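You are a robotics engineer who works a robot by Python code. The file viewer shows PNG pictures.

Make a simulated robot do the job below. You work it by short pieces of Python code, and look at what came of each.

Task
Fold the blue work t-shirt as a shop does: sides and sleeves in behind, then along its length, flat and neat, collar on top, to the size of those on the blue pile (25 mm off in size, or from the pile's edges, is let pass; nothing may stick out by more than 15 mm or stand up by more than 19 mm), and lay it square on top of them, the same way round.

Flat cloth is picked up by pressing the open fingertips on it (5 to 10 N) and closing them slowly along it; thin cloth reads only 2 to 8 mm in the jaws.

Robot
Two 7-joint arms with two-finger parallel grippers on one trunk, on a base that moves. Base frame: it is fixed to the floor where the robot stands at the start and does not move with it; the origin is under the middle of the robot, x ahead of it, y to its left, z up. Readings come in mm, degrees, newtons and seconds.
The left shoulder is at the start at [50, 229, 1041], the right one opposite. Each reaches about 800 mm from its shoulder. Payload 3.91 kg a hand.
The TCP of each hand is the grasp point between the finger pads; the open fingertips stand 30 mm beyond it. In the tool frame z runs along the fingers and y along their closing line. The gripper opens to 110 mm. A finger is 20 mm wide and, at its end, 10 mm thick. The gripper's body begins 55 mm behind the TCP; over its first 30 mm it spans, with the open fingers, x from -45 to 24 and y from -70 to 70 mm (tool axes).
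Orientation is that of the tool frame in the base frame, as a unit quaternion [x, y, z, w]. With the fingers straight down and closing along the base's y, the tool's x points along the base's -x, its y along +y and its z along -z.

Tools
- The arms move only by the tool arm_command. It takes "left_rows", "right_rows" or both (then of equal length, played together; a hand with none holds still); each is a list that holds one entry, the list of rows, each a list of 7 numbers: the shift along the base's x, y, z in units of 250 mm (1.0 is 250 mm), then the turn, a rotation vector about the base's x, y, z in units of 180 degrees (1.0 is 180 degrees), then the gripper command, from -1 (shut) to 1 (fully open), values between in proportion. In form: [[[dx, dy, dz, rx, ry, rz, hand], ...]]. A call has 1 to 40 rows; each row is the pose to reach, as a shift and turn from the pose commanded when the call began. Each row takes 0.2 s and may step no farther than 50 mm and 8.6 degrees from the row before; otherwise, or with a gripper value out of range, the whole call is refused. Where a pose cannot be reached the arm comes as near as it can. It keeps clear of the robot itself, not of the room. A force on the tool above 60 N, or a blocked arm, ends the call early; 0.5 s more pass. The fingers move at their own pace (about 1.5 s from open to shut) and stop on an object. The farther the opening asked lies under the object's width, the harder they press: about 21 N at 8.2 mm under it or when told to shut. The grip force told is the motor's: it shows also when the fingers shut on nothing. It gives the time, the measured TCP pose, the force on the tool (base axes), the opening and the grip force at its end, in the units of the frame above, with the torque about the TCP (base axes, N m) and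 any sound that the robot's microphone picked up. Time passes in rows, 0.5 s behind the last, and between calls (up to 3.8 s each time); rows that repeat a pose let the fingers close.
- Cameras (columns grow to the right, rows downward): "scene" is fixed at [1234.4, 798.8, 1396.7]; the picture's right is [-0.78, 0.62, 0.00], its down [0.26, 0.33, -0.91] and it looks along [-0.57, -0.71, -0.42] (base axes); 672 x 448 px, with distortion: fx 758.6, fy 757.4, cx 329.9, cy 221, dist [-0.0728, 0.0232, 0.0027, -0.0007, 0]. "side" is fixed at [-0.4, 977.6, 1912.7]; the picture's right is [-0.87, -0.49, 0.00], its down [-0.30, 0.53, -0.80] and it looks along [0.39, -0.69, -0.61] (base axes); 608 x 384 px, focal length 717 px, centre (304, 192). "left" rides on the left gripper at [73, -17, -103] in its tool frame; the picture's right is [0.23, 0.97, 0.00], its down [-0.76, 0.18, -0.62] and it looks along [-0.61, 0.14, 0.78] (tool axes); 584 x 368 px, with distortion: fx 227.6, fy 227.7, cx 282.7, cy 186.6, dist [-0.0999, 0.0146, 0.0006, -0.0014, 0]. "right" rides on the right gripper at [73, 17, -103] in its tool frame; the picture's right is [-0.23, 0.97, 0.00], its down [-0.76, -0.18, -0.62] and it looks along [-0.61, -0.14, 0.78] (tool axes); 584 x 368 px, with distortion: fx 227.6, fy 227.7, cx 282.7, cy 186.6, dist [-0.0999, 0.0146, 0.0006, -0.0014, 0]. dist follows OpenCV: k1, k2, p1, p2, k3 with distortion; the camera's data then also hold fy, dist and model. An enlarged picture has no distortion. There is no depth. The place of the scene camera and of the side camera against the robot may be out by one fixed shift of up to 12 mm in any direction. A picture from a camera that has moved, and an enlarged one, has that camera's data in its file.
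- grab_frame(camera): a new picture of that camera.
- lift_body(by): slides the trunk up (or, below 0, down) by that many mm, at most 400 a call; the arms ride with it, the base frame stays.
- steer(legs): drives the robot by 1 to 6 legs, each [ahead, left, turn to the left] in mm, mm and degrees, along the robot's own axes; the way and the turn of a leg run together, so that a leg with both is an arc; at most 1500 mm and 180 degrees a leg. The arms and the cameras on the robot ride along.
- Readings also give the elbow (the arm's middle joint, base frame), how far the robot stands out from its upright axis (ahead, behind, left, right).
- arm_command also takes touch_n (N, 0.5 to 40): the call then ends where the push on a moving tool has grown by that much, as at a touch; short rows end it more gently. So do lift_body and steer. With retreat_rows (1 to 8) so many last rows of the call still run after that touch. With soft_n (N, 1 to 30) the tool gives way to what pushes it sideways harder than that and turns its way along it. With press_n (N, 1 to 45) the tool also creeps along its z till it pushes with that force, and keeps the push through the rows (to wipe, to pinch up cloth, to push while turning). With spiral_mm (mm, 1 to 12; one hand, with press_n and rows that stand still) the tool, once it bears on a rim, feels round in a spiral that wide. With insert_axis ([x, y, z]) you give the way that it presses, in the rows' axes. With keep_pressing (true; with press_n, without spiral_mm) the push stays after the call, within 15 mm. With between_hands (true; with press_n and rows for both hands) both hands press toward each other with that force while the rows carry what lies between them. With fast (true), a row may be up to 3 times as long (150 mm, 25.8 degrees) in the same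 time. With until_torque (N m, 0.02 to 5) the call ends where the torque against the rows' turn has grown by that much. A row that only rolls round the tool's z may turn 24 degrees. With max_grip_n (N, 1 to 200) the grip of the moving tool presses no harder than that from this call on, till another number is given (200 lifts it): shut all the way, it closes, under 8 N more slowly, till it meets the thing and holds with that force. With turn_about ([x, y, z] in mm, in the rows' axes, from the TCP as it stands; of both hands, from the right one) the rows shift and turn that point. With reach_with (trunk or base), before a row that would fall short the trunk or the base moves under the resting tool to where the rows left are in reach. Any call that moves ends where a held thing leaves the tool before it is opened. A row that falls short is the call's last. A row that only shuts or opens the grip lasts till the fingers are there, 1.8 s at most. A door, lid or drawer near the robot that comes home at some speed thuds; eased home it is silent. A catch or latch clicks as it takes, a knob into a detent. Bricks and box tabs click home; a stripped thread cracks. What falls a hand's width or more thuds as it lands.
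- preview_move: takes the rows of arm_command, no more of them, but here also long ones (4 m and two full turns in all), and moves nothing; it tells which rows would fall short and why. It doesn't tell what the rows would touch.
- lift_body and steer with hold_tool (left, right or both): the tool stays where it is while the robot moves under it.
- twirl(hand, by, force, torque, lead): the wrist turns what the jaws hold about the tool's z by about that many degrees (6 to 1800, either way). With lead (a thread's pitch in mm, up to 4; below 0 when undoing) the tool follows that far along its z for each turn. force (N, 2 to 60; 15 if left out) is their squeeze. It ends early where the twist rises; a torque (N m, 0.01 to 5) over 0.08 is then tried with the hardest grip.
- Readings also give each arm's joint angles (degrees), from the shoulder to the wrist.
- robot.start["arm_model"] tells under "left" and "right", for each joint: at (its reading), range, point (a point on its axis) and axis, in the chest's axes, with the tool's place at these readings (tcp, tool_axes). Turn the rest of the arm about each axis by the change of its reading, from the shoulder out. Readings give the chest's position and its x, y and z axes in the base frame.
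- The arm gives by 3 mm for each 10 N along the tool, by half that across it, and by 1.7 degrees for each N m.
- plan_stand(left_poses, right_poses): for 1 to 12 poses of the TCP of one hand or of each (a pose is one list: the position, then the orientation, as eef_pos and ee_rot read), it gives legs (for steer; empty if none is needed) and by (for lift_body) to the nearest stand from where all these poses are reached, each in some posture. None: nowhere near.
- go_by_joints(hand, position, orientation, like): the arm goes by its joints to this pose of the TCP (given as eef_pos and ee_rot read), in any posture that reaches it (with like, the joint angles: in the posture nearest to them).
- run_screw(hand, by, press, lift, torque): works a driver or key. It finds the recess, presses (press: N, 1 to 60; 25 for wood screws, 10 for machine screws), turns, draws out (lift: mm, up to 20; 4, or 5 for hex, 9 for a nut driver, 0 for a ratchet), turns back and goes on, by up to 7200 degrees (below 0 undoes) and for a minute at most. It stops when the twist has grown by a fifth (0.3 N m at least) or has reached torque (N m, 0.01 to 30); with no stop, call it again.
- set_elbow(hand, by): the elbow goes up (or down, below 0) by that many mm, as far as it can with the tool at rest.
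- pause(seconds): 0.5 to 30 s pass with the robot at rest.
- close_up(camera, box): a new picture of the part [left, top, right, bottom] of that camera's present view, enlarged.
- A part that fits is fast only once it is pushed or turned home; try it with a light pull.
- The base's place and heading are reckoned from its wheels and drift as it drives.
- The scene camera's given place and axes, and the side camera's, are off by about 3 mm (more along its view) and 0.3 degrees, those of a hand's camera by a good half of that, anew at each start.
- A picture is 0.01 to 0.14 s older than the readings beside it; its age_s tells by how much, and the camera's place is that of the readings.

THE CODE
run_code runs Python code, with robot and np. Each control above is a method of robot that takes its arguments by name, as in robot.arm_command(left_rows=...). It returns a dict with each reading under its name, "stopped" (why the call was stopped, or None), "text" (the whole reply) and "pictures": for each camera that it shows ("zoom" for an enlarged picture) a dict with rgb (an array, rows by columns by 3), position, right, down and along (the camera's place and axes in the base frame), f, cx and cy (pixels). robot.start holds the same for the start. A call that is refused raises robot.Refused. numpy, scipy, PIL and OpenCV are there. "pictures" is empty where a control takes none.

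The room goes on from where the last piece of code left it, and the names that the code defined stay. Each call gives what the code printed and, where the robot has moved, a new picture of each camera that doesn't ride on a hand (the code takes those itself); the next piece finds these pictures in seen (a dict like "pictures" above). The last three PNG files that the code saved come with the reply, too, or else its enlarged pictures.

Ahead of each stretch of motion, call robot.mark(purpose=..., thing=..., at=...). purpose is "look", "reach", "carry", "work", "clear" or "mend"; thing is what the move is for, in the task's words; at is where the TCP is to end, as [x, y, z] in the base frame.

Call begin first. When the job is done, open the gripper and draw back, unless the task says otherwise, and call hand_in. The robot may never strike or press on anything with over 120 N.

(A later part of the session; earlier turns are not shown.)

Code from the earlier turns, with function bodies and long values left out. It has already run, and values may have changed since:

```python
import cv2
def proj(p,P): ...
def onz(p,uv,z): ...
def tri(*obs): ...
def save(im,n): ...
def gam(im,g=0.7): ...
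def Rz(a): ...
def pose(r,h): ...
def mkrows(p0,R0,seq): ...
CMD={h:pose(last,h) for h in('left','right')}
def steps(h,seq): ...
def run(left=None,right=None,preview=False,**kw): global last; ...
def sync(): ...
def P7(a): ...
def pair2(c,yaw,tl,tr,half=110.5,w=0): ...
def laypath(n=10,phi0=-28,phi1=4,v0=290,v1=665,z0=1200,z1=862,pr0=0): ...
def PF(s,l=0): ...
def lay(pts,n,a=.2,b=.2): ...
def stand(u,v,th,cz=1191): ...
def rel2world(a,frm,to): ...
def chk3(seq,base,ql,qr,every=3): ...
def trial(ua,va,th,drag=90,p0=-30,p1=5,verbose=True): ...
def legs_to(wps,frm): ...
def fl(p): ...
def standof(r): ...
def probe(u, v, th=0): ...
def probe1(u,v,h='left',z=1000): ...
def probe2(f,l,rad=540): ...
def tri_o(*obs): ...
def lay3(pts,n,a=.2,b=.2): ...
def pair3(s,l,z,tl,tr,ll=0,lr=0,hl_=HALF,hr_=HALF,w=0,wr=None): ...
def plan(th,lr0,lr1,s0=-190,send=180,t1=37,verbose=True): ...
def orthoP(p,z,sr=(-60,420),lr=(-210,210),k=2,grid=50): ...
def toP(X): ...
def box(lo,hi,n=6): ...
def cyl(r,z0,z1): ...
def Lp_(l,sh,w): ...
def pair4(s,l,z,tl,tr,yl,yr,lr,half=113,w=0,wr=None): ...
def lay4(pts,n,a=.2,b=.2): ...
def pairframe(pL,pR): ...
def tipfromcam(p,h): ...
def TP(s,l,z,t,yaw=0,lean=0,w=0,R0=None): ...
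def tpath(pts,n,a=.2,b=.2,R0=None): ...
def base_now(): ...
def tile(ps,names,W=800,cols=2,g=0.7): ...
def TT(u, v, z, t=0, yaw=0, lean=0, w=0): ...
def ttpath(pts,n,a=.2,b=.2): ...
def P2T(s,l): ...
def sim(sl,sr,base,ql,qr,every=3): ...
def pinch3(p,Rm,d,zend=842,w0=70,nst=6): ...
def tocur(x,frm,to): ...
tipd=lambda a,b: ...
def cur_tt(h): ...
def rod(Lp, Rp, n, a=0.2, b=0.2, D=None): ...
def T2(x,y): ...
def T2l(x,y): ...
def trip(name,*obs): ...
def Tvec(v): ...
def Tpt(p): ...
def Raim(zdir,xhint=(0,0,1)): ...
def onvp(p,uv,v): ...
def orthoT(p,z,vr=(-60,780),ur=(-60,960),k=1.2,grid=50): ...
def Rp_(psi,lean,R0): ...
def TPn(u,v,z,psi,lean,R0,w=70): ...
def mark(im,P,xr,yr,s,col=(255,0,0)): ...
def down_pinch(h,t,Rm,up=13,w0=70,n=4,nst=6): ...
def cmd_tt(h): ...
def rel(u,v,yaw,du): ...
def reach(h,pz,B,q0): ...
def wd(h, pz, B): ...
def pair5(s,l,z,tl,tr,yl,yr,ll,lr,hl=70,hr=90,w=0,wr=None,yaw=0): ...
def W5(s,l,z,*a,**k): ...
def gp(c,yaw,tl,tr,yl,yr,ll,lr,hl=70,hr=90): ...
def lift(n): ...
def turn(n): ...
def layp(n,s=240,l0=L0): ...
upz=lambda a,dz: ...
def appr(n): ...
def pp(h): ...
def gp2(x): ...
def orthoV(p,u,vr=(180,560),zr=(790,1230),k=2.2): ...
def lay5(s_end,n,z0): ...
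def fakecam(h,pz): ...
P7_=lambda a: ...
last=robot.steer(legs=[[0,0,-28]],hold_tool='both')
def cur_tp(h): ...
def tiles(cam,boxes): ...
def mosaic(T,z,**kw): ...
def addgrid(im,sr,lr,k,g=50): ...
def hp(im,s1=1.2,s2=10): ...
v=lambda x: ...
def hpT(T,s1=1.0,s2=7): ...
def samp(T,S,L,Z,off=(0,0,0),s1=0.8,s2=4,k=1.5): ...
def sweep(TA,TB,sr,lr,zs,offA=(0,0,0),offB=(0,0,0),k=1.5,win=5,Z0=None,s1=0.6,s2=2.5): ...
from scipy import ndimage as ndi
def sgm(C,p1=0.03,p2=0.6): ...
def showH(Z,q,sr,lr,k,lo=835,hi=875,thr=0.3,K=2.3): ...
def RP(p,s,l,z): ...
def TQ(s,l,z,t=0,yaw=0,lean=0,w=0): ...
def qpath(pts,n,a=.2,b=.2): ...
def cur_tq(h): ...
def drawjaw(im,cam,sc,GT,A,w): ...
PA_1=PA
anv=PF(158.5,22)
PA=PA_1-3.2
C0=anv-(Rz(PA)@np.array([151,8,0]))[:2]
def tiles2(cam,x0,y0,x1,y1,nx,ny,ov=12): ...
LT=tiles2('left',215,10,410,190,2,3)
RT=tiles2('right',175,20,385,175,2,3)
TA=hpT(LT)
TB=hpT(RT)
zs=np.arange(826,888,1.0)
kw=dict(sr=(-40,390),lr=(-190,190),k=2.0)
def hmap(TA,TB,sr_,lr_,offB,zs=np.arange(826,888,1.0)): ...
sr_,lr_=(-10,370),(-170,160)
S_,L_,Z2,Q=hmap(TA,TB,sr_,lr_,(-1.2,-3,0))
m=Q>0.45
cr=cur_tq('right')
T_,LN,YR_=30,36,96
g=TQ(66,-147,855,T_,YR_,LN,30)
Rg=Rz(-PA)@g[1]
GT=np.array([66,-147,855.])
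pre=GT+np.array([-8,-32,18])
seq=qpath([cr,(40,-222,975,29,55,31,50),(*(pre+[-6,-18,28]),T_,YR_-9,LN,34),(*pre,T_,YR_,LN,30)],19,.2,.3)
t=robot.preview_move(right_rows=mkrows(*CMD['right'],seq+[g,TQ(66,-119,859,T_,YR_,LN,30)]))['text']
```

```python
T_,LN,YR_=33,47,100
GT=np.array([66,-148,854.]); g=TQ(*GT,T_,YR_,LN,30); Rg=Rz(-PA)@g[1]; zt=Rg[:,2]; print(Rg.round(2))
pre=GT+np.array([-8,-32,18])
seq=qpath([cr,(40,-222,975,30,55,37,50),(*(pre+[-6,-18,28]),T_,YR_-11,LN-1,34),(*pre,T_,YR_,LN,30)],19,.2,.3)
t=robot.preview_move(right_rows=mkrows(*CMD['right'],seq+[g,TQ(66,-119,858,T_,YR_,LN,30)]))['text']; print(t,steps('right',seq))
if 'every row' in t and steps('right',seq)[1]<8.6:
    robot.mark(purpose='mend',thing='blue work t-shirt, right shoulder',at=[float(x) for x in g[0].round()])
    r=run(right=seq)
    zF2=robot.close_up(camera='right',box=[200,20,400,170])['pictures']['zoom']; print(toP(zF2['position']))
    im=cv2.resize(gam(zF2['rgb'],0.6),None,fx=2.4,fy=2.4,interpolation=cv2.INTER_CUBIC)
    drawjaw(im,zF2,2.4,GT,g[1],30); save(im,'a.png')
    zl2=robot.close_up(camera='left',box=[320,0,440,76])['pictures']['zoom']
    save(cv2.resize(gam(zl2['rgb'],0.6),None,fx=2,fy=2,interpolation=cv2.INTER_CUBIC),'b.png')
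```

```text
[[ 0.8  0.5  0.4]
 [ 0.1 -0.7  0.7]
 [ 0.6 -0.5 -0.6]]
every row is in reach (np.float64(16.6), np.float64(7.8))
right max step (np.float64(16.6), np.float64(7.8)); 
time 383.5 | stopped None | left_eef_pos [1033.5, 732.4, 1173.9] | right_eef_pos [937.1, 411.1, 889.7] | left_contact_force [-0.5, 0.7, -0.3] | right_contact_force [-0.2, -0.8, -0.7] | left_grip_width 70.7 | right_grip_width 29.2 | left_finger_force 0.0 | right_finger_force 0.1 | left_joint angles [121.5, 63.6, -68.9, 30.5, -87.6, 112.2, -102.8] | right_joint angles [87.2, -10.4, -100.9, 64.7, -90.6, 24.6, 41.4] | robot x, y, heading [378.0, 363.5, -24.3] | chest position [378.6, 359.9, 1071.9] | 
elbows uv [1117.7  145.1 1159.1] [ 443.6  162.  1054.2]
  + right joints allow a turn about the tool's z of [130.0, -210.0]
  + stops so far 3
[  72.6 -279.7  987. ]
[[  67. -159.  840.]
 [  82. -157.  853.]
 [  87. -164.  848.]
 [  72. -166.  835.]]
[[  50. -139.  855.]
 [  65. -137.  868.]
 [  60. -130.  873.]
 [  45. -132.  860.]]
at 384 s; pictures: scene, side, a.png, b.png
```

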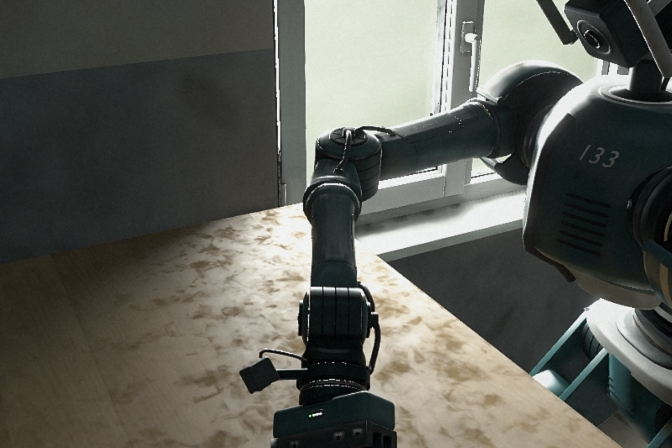

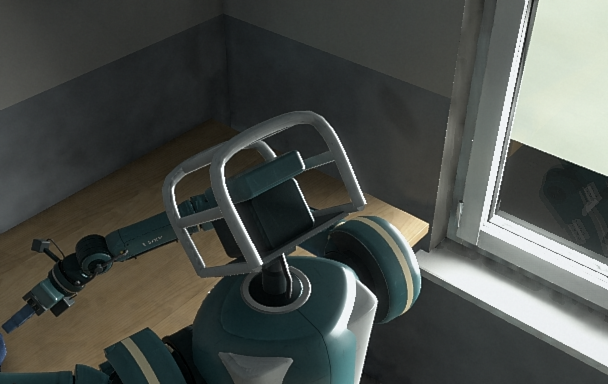

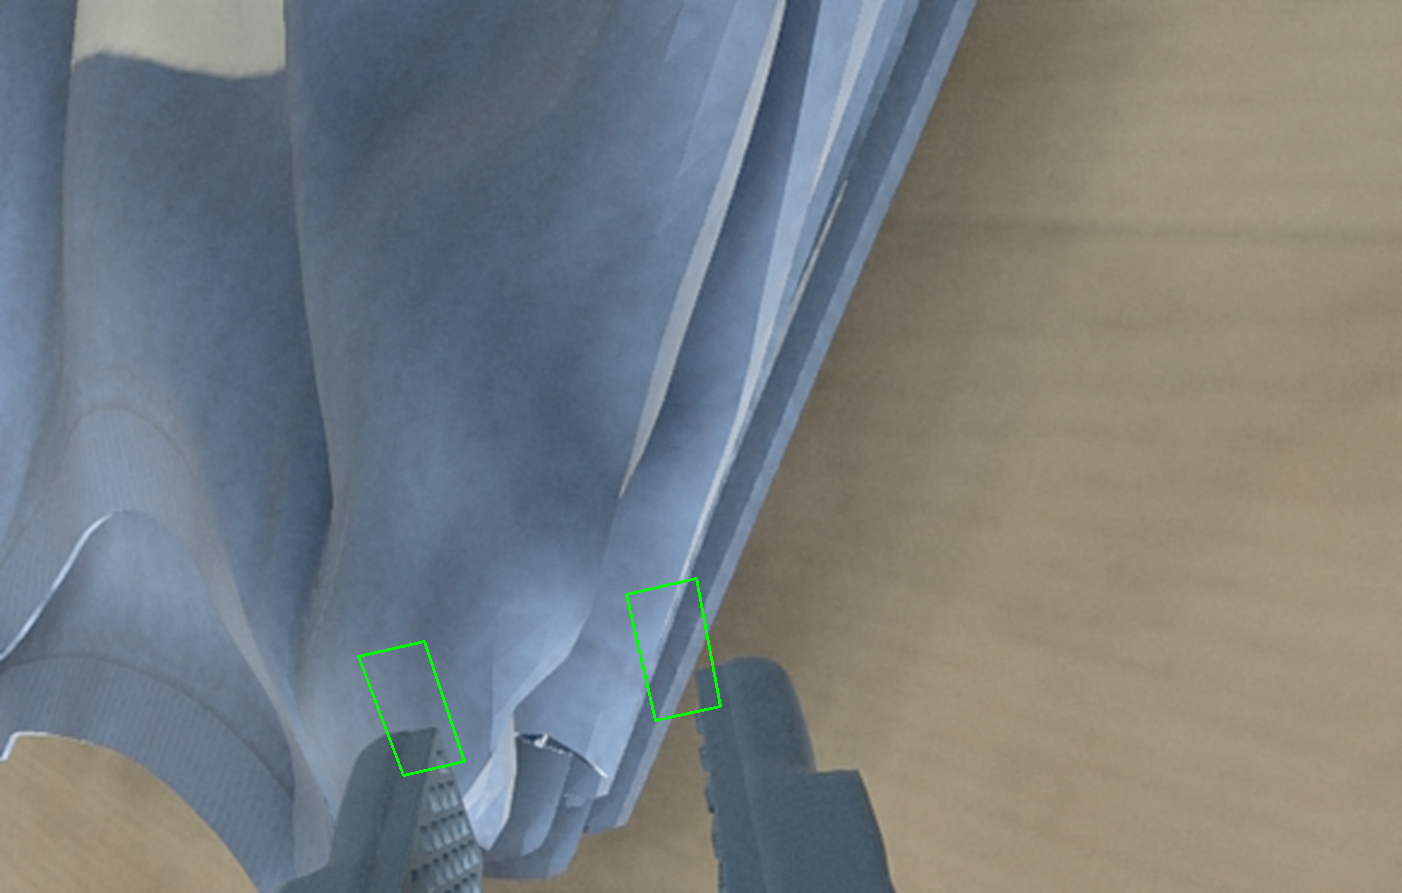

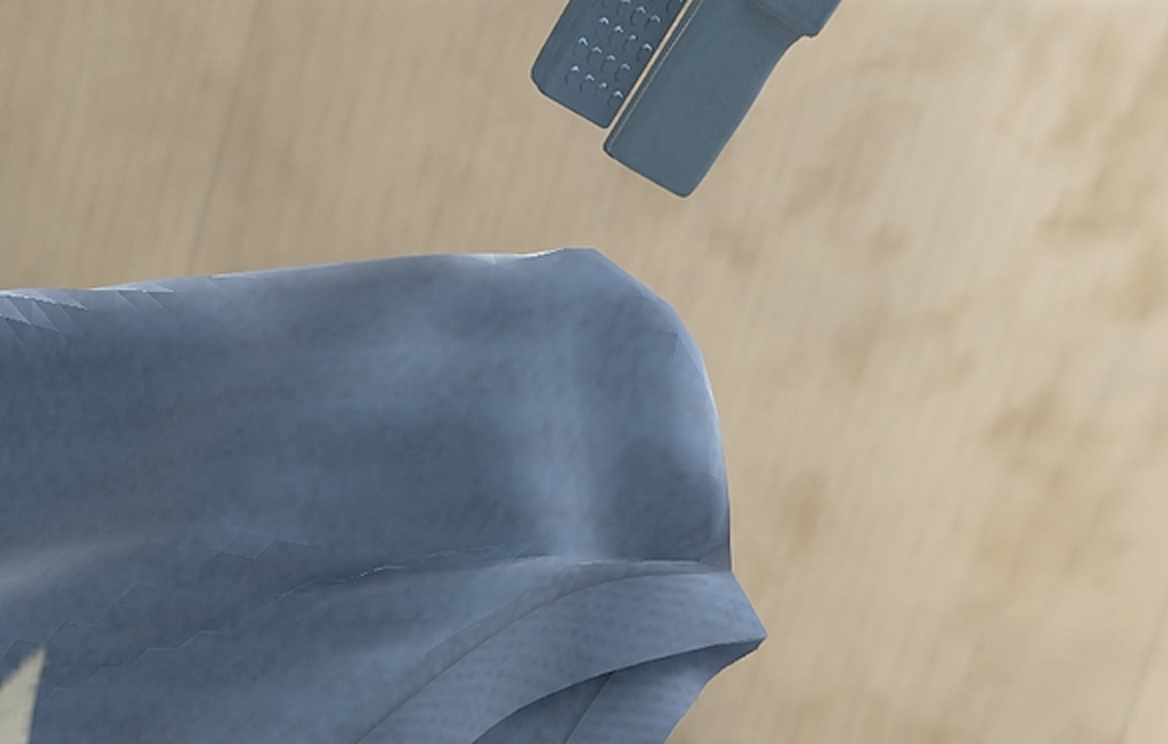

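```python
cr=cur_tq('right'); o=(T_,YR_,LN,30)
seq=qpath([cr,(58,-163,851,*o),(59,-150,847,*o),(59,-136,848,*o),(60,-122,853,*o)],10,.2,.3)
if 'every row' in run(right=seq,preview=True):
    robot.mark(purpose='mend',thing='blue work t-shirt, right shoulder and hem',at=[float(x) for x in seq[-1][0].round()])
    r=run(right=seq)
    zF3=robot.close_up(camera='right',box=[200,20,400,170])['pictures']['zoom']
    zl3=robot.close_up(camera='left',box=[280,0,440,100])['pictures']['zoom']
    seq=qpath([cur_tq('right'),(54,-138,866,*o),(*pre,*o)],6,.25,.3)
    robot.mark(purpose='clear',thing='blue work t-shirt',at=[float(x) for x in seq[-1][0].round()])
    r=run(right=seq)
    zF4=robot.close_up(camera='right',box=[200,20,400,170])['pictures']['zoom']
    zl4=robot.close_up(camera='left',box=[320,0,440,76])['pictures']['zoom']
    save(cv2.resize(gam(zF4['rgb'],0.6),None,fx=2.4,fy=2.4,interpolation=cv2.INTER_CUBIC),'a.png')
    save(tile([zF3,zl3,zl2,zl4],['pushed','pushed','before','after'],W=760,g=0.6),'b.png')
```

```text
right max step (np.float64(9.4), np.float64(0.0)); every row is in reach
right max step (np.float64(9.4), np.float64(0.0)); 
time 386.0 | stopped None | left_eef_pos [1033.4, 732.4, 1173.9] | right_eef_pos [952.3, 467.7, 870.6] | left_contact_force [-0.4, 0.6, -0.4] | right_contact_force [-0.4, -0.9, -0.4] | left_grip_width 70.7 | right_grip_width 29.2 | left_finger_force 0.2 | right_finger_force 0.3 | left_joint angles [121.5, 63.6, -68.9, 30.5, -87.6, 112.2, -102.8] | right_joint angles [82.0, -22.8, -99.3, 48.3, -87.7, 25.7, 33.6] | robot x, y, heading [378.0, 363.5, -24.3] | chest position [378.6, 359.8, 1071.9] | 
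elbows uv [1117.7  145.1 1159.1] [ 511.2  152.2 1030. ]
  + right joints allow a turn about the tool's z of [140.0, -200.0]
  + stops so far 3
right max step (np.float64(14.5), np.float64(0.0)); 
time 387.7 | stopped None | left_eef_pos [1033.5, 732.4, 1173.9] | right_eef_pos [937.4, 411.5, 889.2] | left_contact_force [-0.4, 0.8, 0.0] | right_contact_force [-0.1, -0.6, -0.8] | left_grip_width 70.7 | right_grip_width 29.2 | left_finger_force 0.0 | right_finger_force 0.1 | left_joint angles [121.5, 63.6, -68.9, 30.5, -87.6, 112.2, -102.8] | right_joint angles [87.0, -10.5, -100.7, 64.6, -91.0, 24.7, 41.4] | robot x, y, heading [378.0, 363.5, -24.3] | chest position [378.6, 359.9, 1071.9] | 
elbows uv [1117.7  145.1 1159.1] [ 443.7  161.9 1052.1]
  + right joints allow a turn about the tool's z of [130.0, -210.0]
  + stops so far 3
at 388 s; pictures: scene, side, a.png, b.png
```

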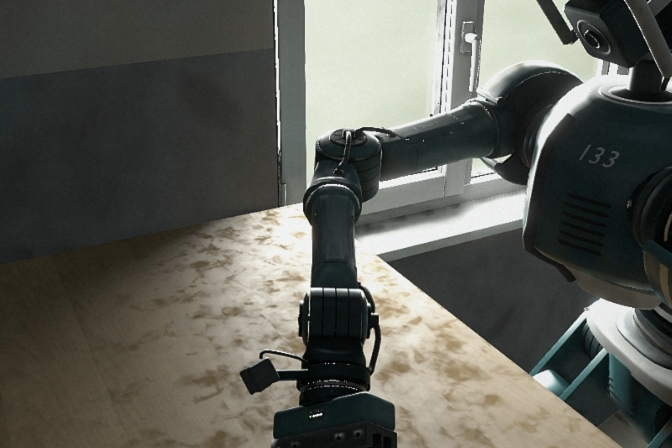

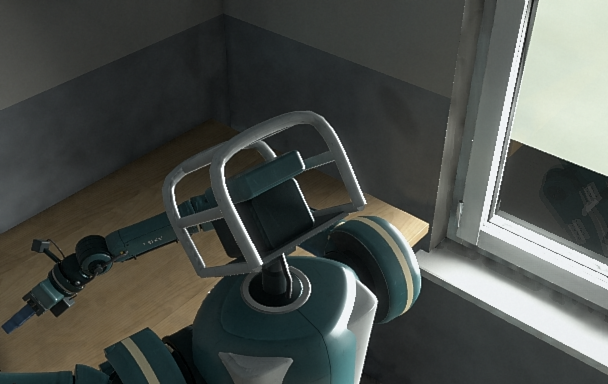

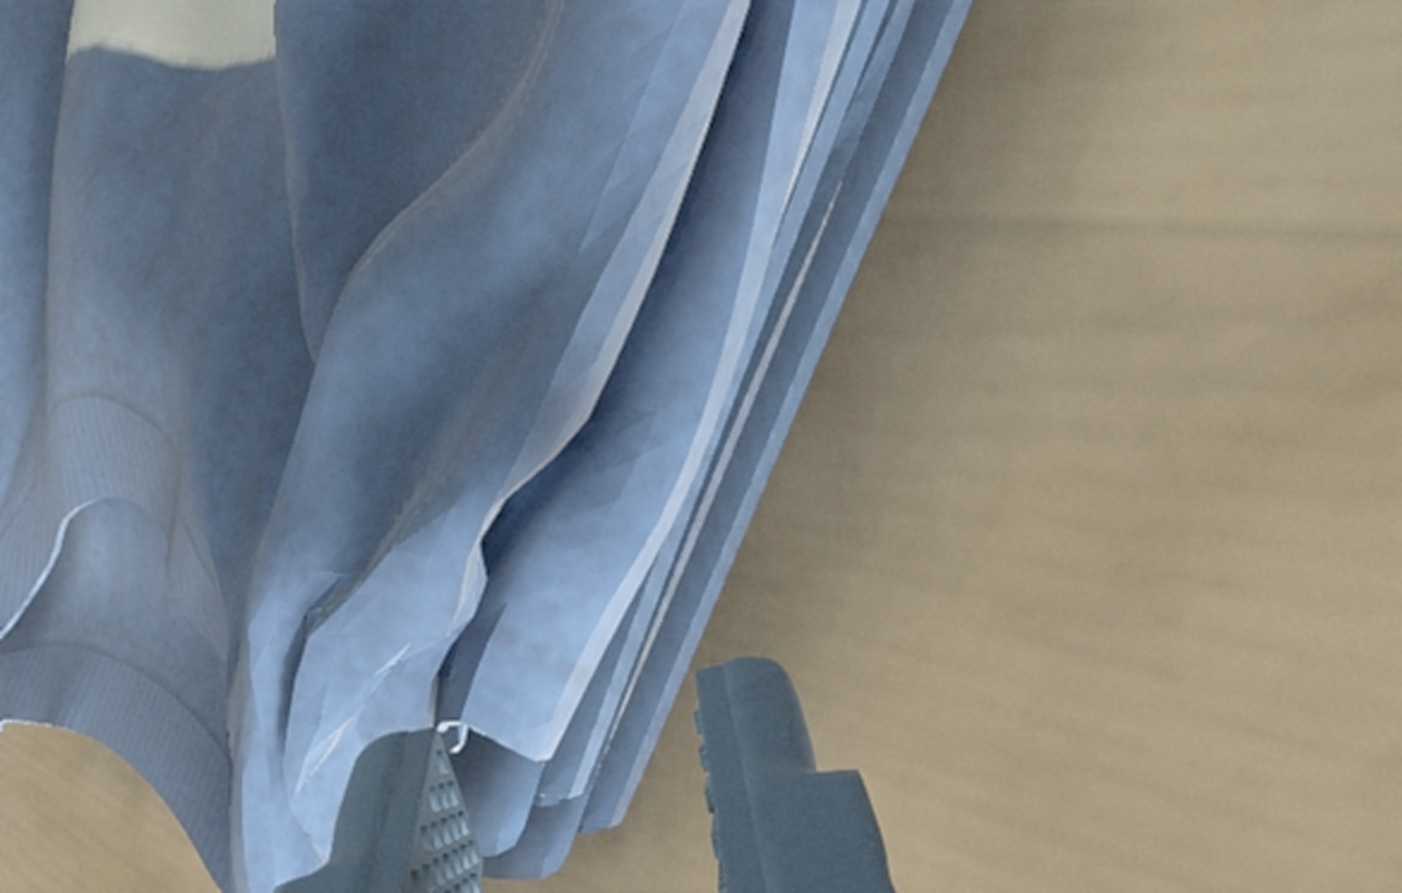

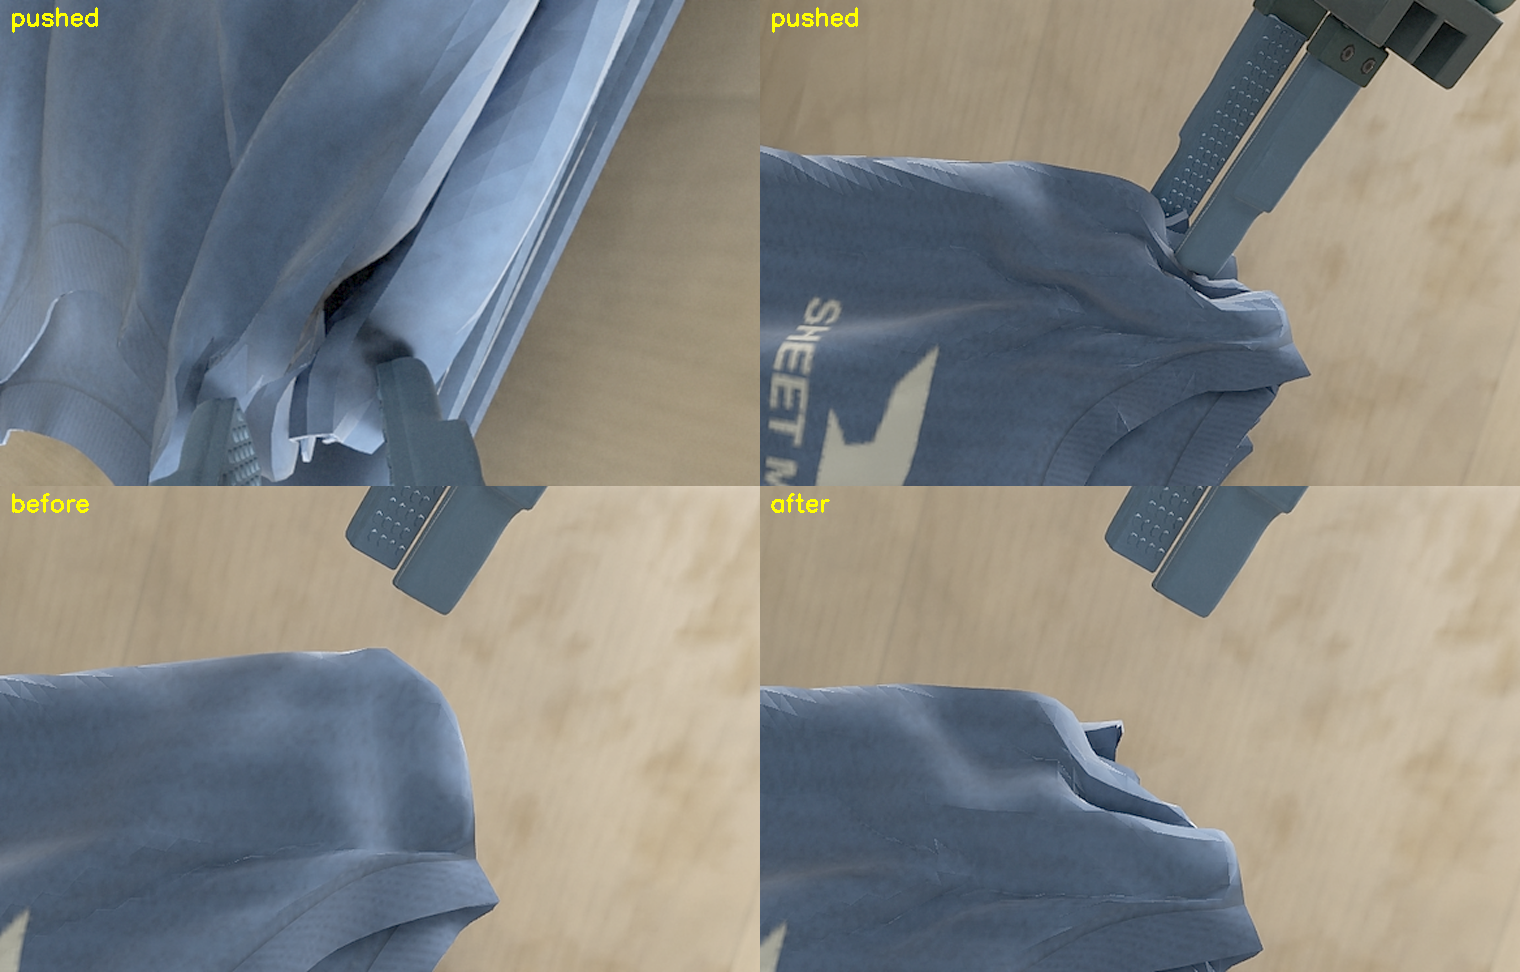

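```python
zl5=robot.close_up(camera='left',box=[340,10,425,64])['pictures']['zoom']
zF5=robot.close_up(camera='right',box=[215,75,335,175])['pictures']['zoom']
save(cv2.resize(gam(zl5['rgb'],0.55),None,fx=2.4,fy=2.4,interpolation=cv2.INTER_CUBIC),'a.png')
save(cv2.resize(gam(zF5['rgb'],0.65),None,fx=2.4,fy=2.4,interpolation=cv2.INTER_CUBIC),'b.png')
LT=tiles2('left',280,10,420,110,2,2); RF=tiles2('right',150,10,350,170,2,2)
TA=hpT(LT); TC=hpT(RF)
for ds in(-6,-4,-2,0,2,4):
    S_,L_,C=sweep(TA,TC,(20,170),(-140,0),zs[::2],offB=(ds,-2,0),k=1.0,win=4)
    print(ds,C.max(0)[C.max(0)>0].mean())
```

```text
-6 0.429772
-4 0.44271094
-2 0.42576548
0 0.407961
2 0.39626366
4 0.3897823
at 388 s; pictures: a.png, b.png
```

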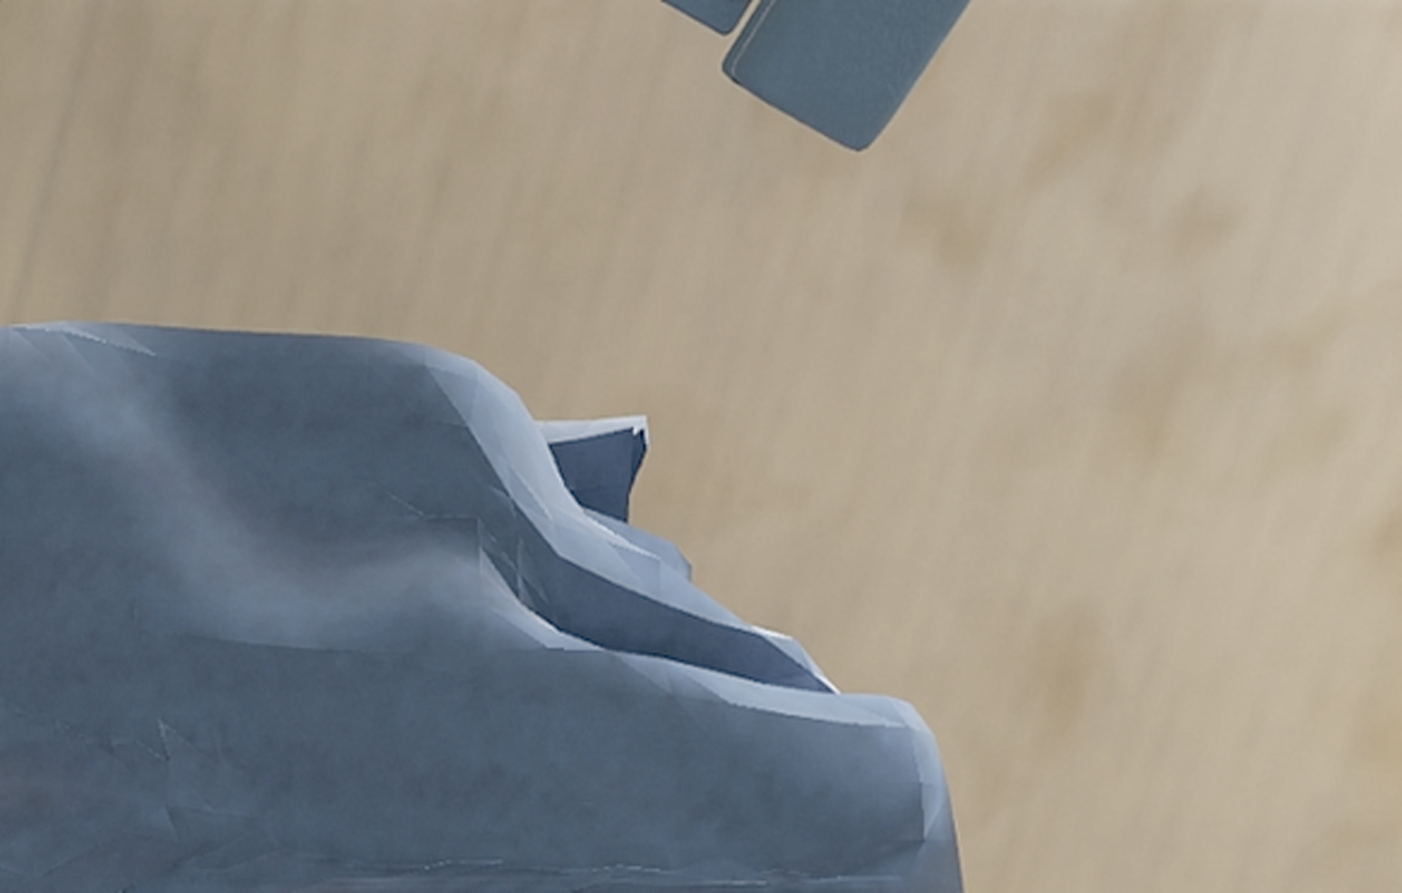

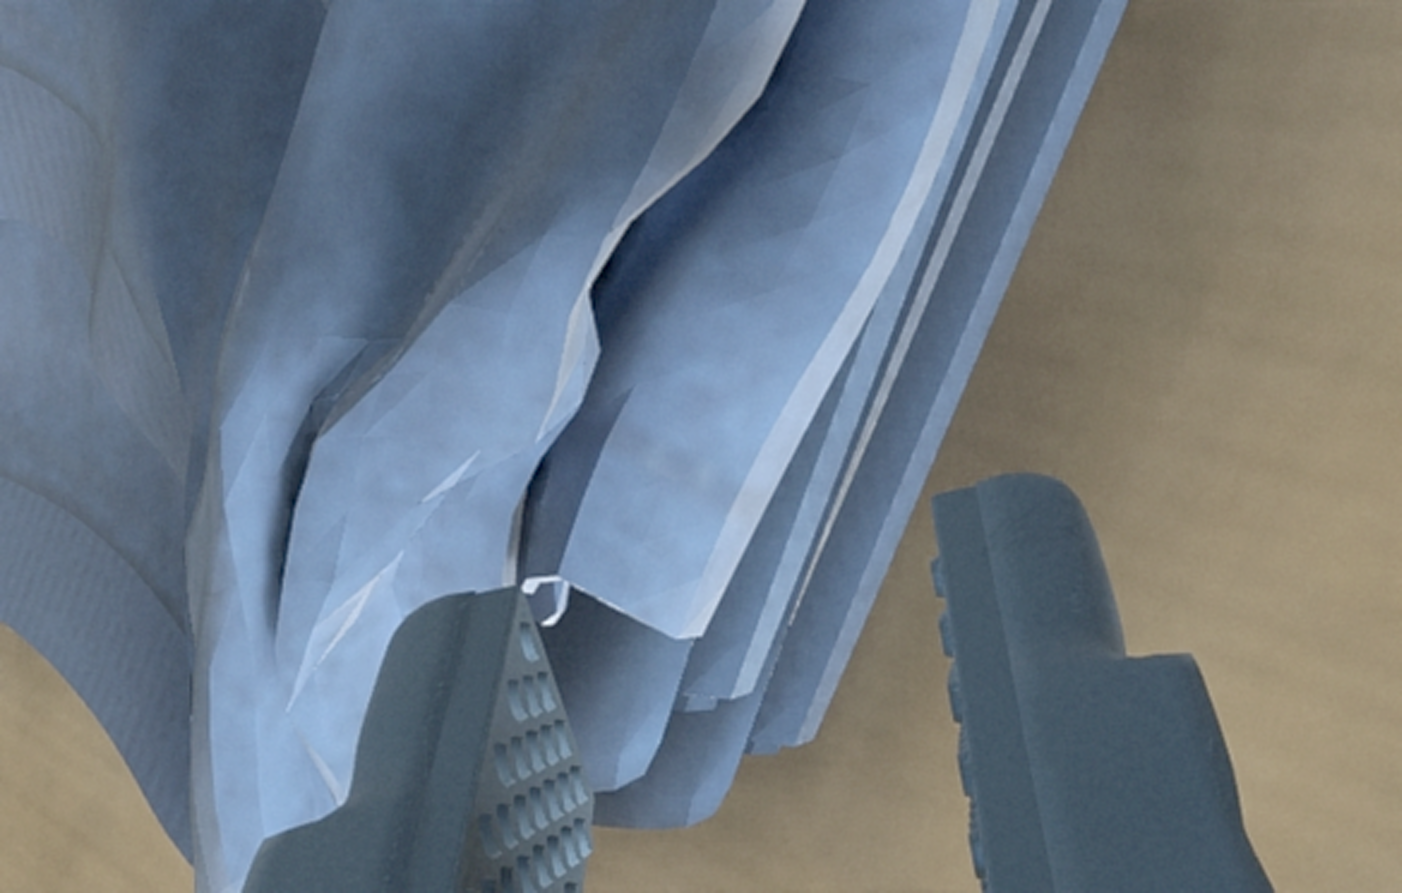

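```python
p,Rm=pose(last,'right'); tip=p+30*Rm[:,2]; w=last['right_grip_width']
for sg in(1,-1):
    for dx in(10,-10):
        X=tip+sg*(w/2+9)*Rm[:,1]+dx*Rm[:,0]; print(sg,dx,toP(X),proj(zl5,[X])[0]*2.4, proj(zF5,[X])[0]*2.4)
for nm,a,b in[('hem tip',(645,420),(690,638)),('dent top',(478,518),(365,340)),('outer pleat top',(556,552),(315,438)),('edge corner',(480,368),(590,290)),('inner pleat near',(912,725),(212,665)),('outer pleat near',(790,638),(335,805)),('pleat end',(828,690),(290,710)),('ridge',(560,648),(222,430))]:
    o=tri((zl5,np.array(a)/2.4),(zF5,np.array(b)/2.4)); print(nm,toP(o[0]),o[1])
sr_,lr_=(-10,200),(-165,20)
S_,L_,Z3,Q3=hmap(TA,TC,sr_,lr_,(-4,-2,0),zs=np.arange(826,895,1.0))
save(showH(Z3,Q3,sr_,lr_,1.5,lo=840,hi=885,K=4),'a.png')
```

```text
1 10 [  79.1 -195.   866.4] [652.8 -97.4] [1065.2  479.2]
1 -10 [  63.9 -197.4  853.5] [764.6 -31.2] [1100.2  715.5]
-1 10 [  53.9 -163.   890.2] [805.5  44.7] [440.1 614.1]
-1 -10 [  38.8 -165.4  877.4] [921.8 112.5] [521.2 830. ]
hem tip [  57.9 -146.1  846.3] [array([10. , -0.3]), array([  3.5, -13.2])]
dent top [  73.  -117.   871.2] [array([9.2, 0.8]), array([  2.6, -12.9])]
outer pleat top [  62.4 -114.2  871.3] [array([8.4, 0.3]), array([  2.4, -11.1])]
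edge corner [  81.7 -138.6  865.2] [array([1.3, 0.2]), array([ 0.6, -2.4])]
inner pleat near [  24.3 -100.2  865.7] [array([-30.7,   1.8]), array([-9.6, 31.2])]
outer pleat near [  29.  -116.   857.3] [array([16.8, -2.2]), array([  4.9, -18.5])]
pleat end [  29.1 -107.4  859.6] [array([-7.6,  0.5]), array([-2.2,  7.8])]
ridge [  58.7 -101.7  873.2] [array([5.9, 0.2]), array([ 1.7, -7.6])]
at 388 s; pictures: a.png
```

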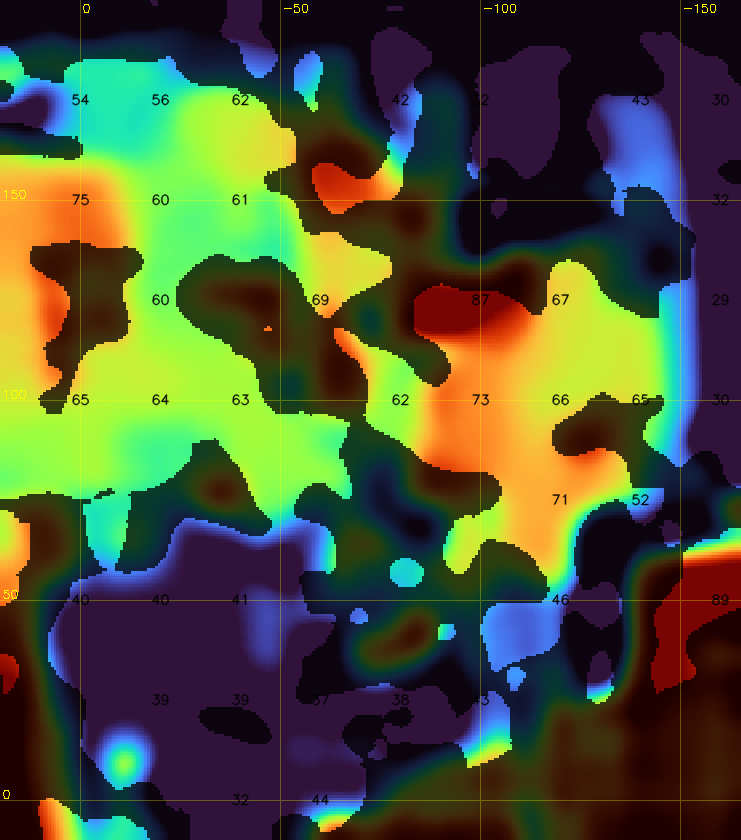

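```python
zF6=robot.close_up(camera='right',box=[215,95,335,195])['pictures']['zoom']
im=cv2.resize(gam(zF6['rgb'],0.65),None,fx=2.4,fy=2.4,interpolation=cv2.INTER_CUBIC)
GT=np.array([42,-110,853.]); drawjaw(im,zF6,2.4,GT,g[1],24); save(im,'a.png')
for a in[(290,560),(405,570),(520,560),(290,710),(335,805)]:
    print(a,[toP(onz(zF5,np.array(a)/2.4,z)).round() for z in(848,858,868)])
for a in[(556,552),(660,600),(760,635),(790,638),(660,660)]:
    print('L',a,[toP(onz(zl5,np.array(a)/2.4,z)).round() for z in(848,858,868)])
```

```text
[[  41. -119.  840.]
 [  56. -117.  853.]
 [  61. -124.  848.]
 [  46. -126.  835.]]
[[  28. -103.  853.]
 [  43. -101.  866.]
 [  38.  -94.  871.]
 [  23.  -96.  858.]]
(290, 560) [array([ 43., -83., 848.]), array([ 45., -97., 858.]), array([  47., -112.,  868.])]
(405, 570) [array([  48., -104.,  848.]), array([  50., -117.,  858.]), array([  52., -129.,  868.])]
(520, 560) [array([  55., -121.,  848.]), array([  56., -133.,  858.]), array([  57., -144.,  868.])]
(290, 710) [array([ 27., -92., 848.]), array([  31., -105.,  858.]), array([  34., -119.,  868.])]
(335, 805) [array([  21., -105.,  848.]), array([  24., -117.,  858.]), array([  28., -130.,  868.])]
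L (556, 552) [array([  67., -127.,  848.]), array([  66., -121.,  858.]), array([  65., -116.,  868.])]
L (660, 600) [array([  51., -122.,  848.]), array([  51., -117.,  858.]), array([  51., -112.,  868.])]
L (760, 635) [array([  38., -120.,  848.]), array([  37., -114.,  858.]), array([  37., -109.,  868.])]
L (790, 638) [array([  34., -120.,  848.]), array([  34., -114.,  858.]), array([  34., -109.,  868.])]
L (660, 660) [array([  49., -115.,  848.]), array([  49., -110.,  858.]), array([  48., -104.,  868.])]
at 388 s; pictures: a.png
```

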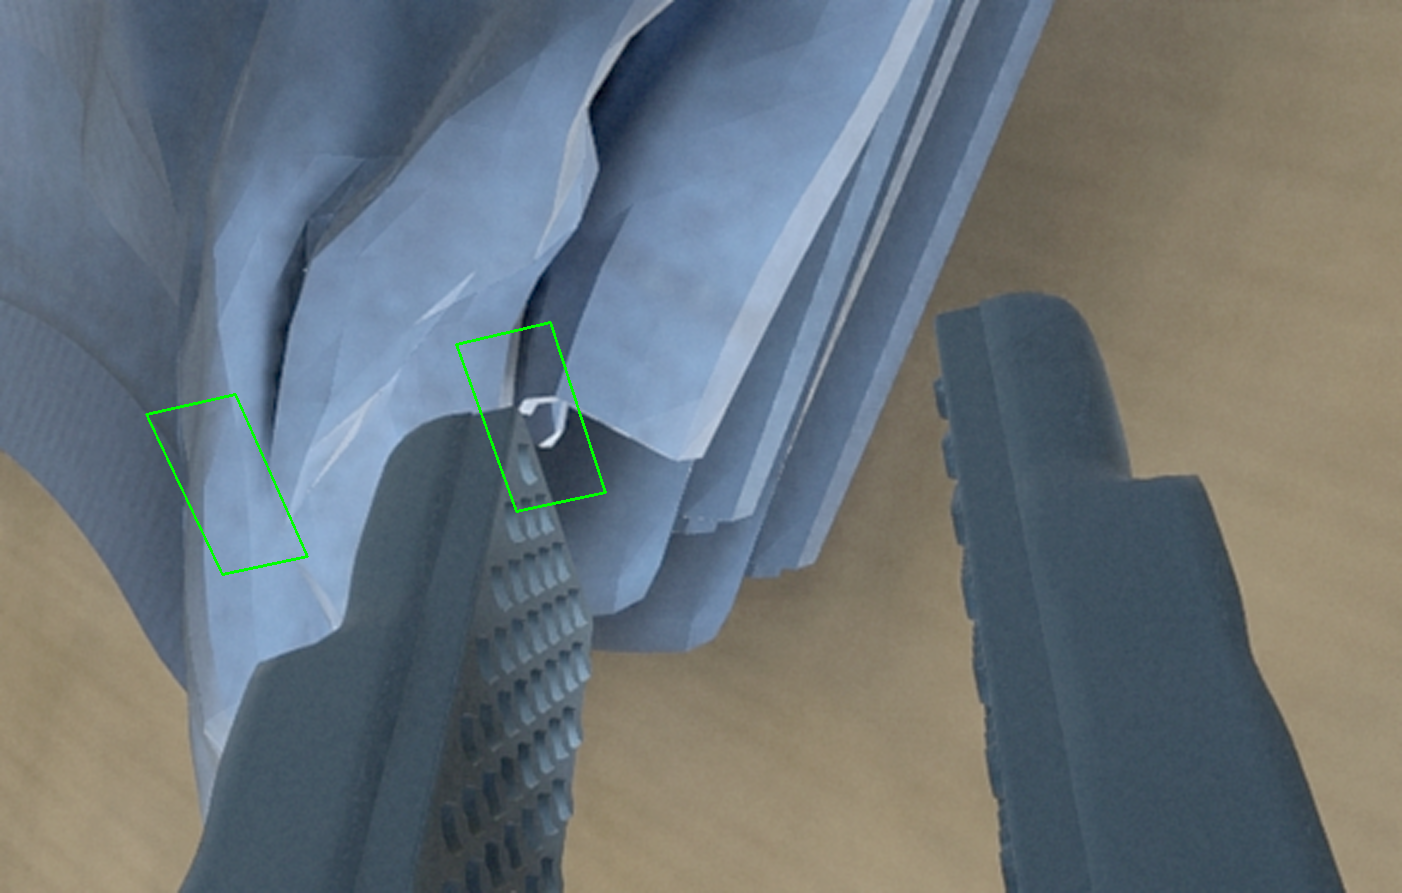

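```python
GT=np.array([42,-108.5,850.]); o=(T_,YR_,LN)
seq=qpath([cur_tq('right'),(*(GT-42*zt),*o,26),(*(GT-18*zt),*o,24),(*GT,*o,24)],9,.2,.3)+[TQ(*GT,*o,0)]*2
if 'every row' in run(right=seq,preview=True):
    robot.mark(purpose='mend',thing='blue work t-shirt, right shoulder',at=[float(x) for x in seq[-1][0].round()])
    r=run(right=seq)
    zF7=robot.close_up(camera='right',box=[200,50,400,190])['pictures']['zoom']
    if r['right_grip_width']>2 and r['right_finger_force']>8:
        seq=qpath([(*GT,*o,0),(42,-114,860,*o,0),(43,-128,864,*o,0),(43,-138,860,*o,0)],8,.25,.3)
        robot.mark(purpose='mend',thing='blue work t-shirt, right shoulder',at=[float(x) for x in seq[-1][0].round()])
        r=run(right=seq)
    zF8=robot.close_up(camera='right',box=[200,20,400,170])['pictures']['zoom']
    zl8=robot.close_up(camera='left',box=[280,0,440,100])['pictures']['zoom']
    save(tile([zF7,zF8],['gripped','pulled'],W=760,g=0.6),'a.png')
    save(cv2.resize(gam(zl8['rgb'],0.55),None,fx=2,fy=2,interpolation=cv2.INTER_CUBIC),'b.png')
```

```text
right max step (np.float64(15.0), np.float64(0.0)); every row is in reach
right max step (np.float64(15.0), np.float64(0.0)); 
time 395.1 | stopped None | left_eef_pos [1033.3, 732.4, 1174.0] | right_eef_pos [937.9, 484.6, 867.7] | left_contact_force [-0.5, 0.9, -0.4] | right_contact_force [-0.7, -0.5, 1.1] | left_grip_width 70.7 | right_grip_width 3.6 | left_finger_force 0.0 | right_finger_force 3.3 | left_joint angles [121.5, 63.6, -68.9, 30.5, -87.6, 112.2, -102.8] | right_joint angles [83.0, -23.7, -101.8, 51.3, -93.0, 24.3, 42.4] | robot x, y, heading [378.0, 363.5, -24.3] | chest position [378.5, 359.9, 1071.9] | 
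elbows uv [1117.7  145.1 1159.1] [ 514.6  151.4 1033.9]
  + left_mean force [-0.4, 0.89, -0.5]
  + right_mean force [-0.69, -0.46, 1.19]
  + right joints allow a turn about the tool's z of [130.0, -210.0]
  + stops so far 3
at 395 s; pictures: scene, side, a.png, b.png
```

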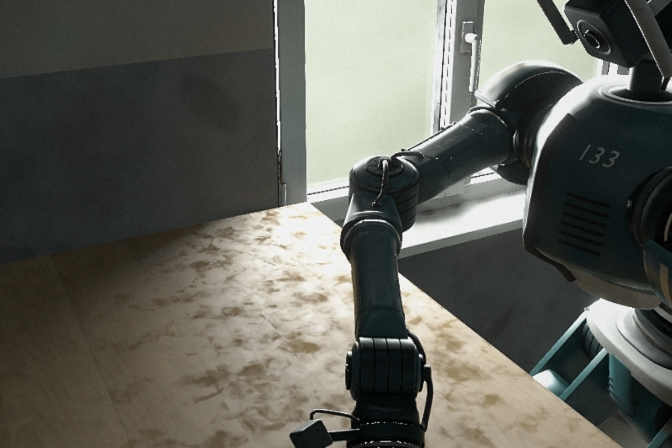

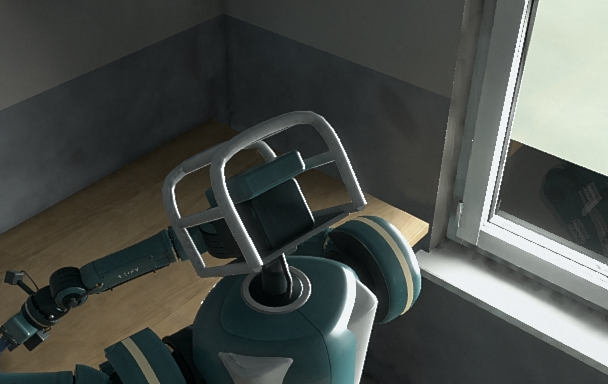

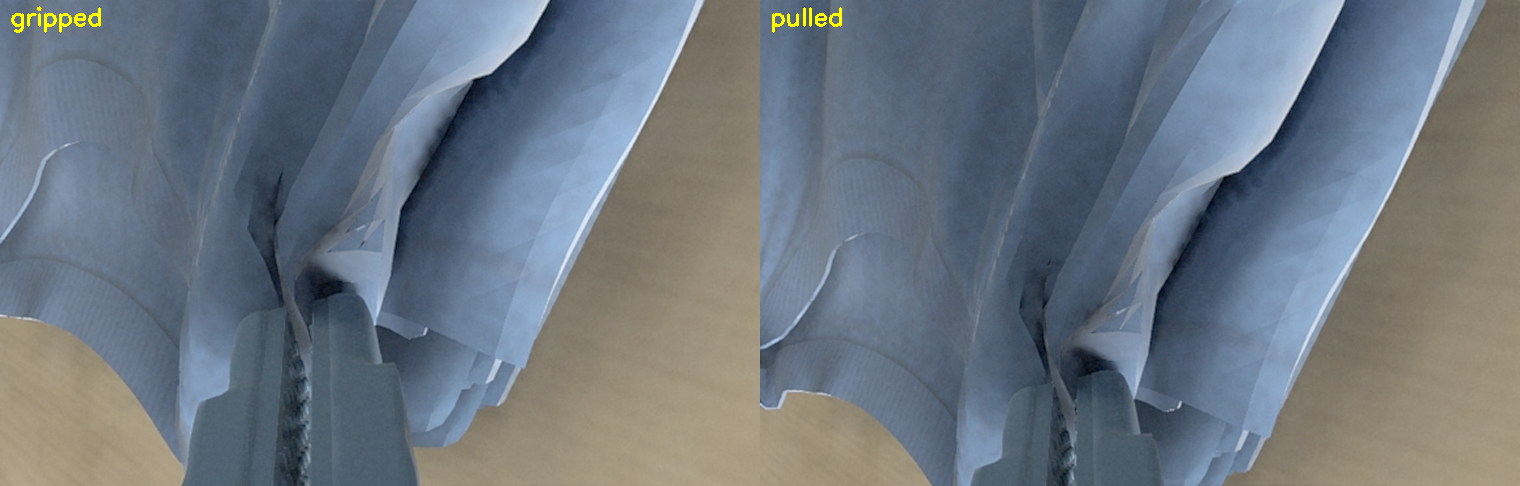

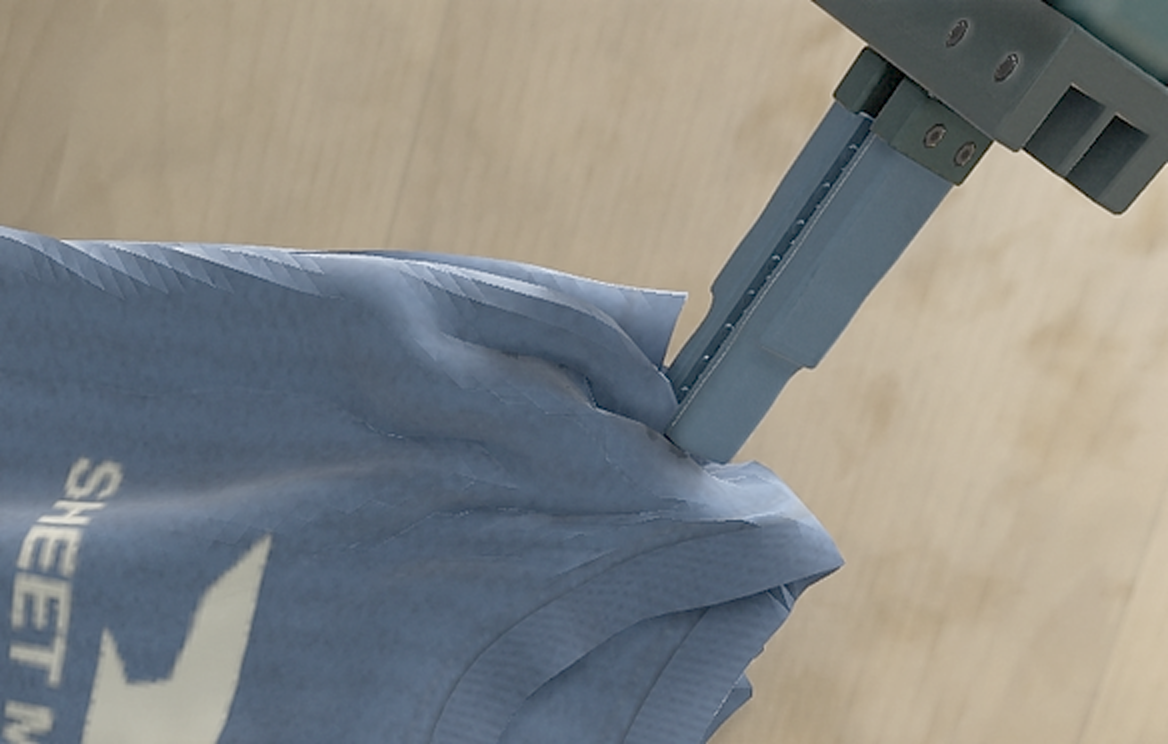

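```python
seq=qpath([(*GT,*o,0),(42,-112,862,*o,0),(43,-126,867,*o,0),(43,-140,862,*o,0)],8,.25,.3)
robot.mark(purpose='mend',thing='blue work t-shirt, right shoulder',at=[float(x) for x in seq[-1][0].round()])
r=run(right=seq)
zF8=robot.close_up(camera='right',box=[200,20,400,170])['pictures']['zoom']
zl8=robot.close_up(camera='left',box=[280,0,440,100])['pictures']['zoom']
save(cv2.resize(gam(zF8['rgb'],0.6),None,fx=2,fy=2,interpolation=cv2.INTER_CUBIC),'a.png')
save(cv2.resize(gam(zl8['rgb'],0.55),None,fx=2,fy=2,interpolation=cv2.INTER_CUBIC),'b.png')
```

```text
right max step (np.float64(7.6), 0); 
time 397.0 | stopped None | left_eef_pos [1033.4, 732.3, 1174.0] | right_eef_pos [932.0, 453.4, 879.1] | left_contact_force [-0.4, 0.8, -0.2] | right_contact_force [-0.3, -0.6, -1.0] | left_grip_width 70.7 | right_grip_width 2.3 | left_finger_force 0.0 | right_finger_force 20.8 | left_joint angles [121.9, 63.2, -69.0, 29.8, -87.9, 112.4, -103.0] | right_joint angles [85.1, -16.8, -100.5, 60.1, -95.3, 25.3, 44.9] | robot x, y, heading [378.0, 363.5, -24.3] | chest position [378.5, 359.7, 1070.4] | 
elbows uv [1116.6  145.6 1159.3] [ 478.6  159.3 1042. ]
  + right joints allow a turn about the tool's z of [140.0, -220.0]
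  + stops so far 3
at 397 s; pictures: scene, side, a.png, b.png
```

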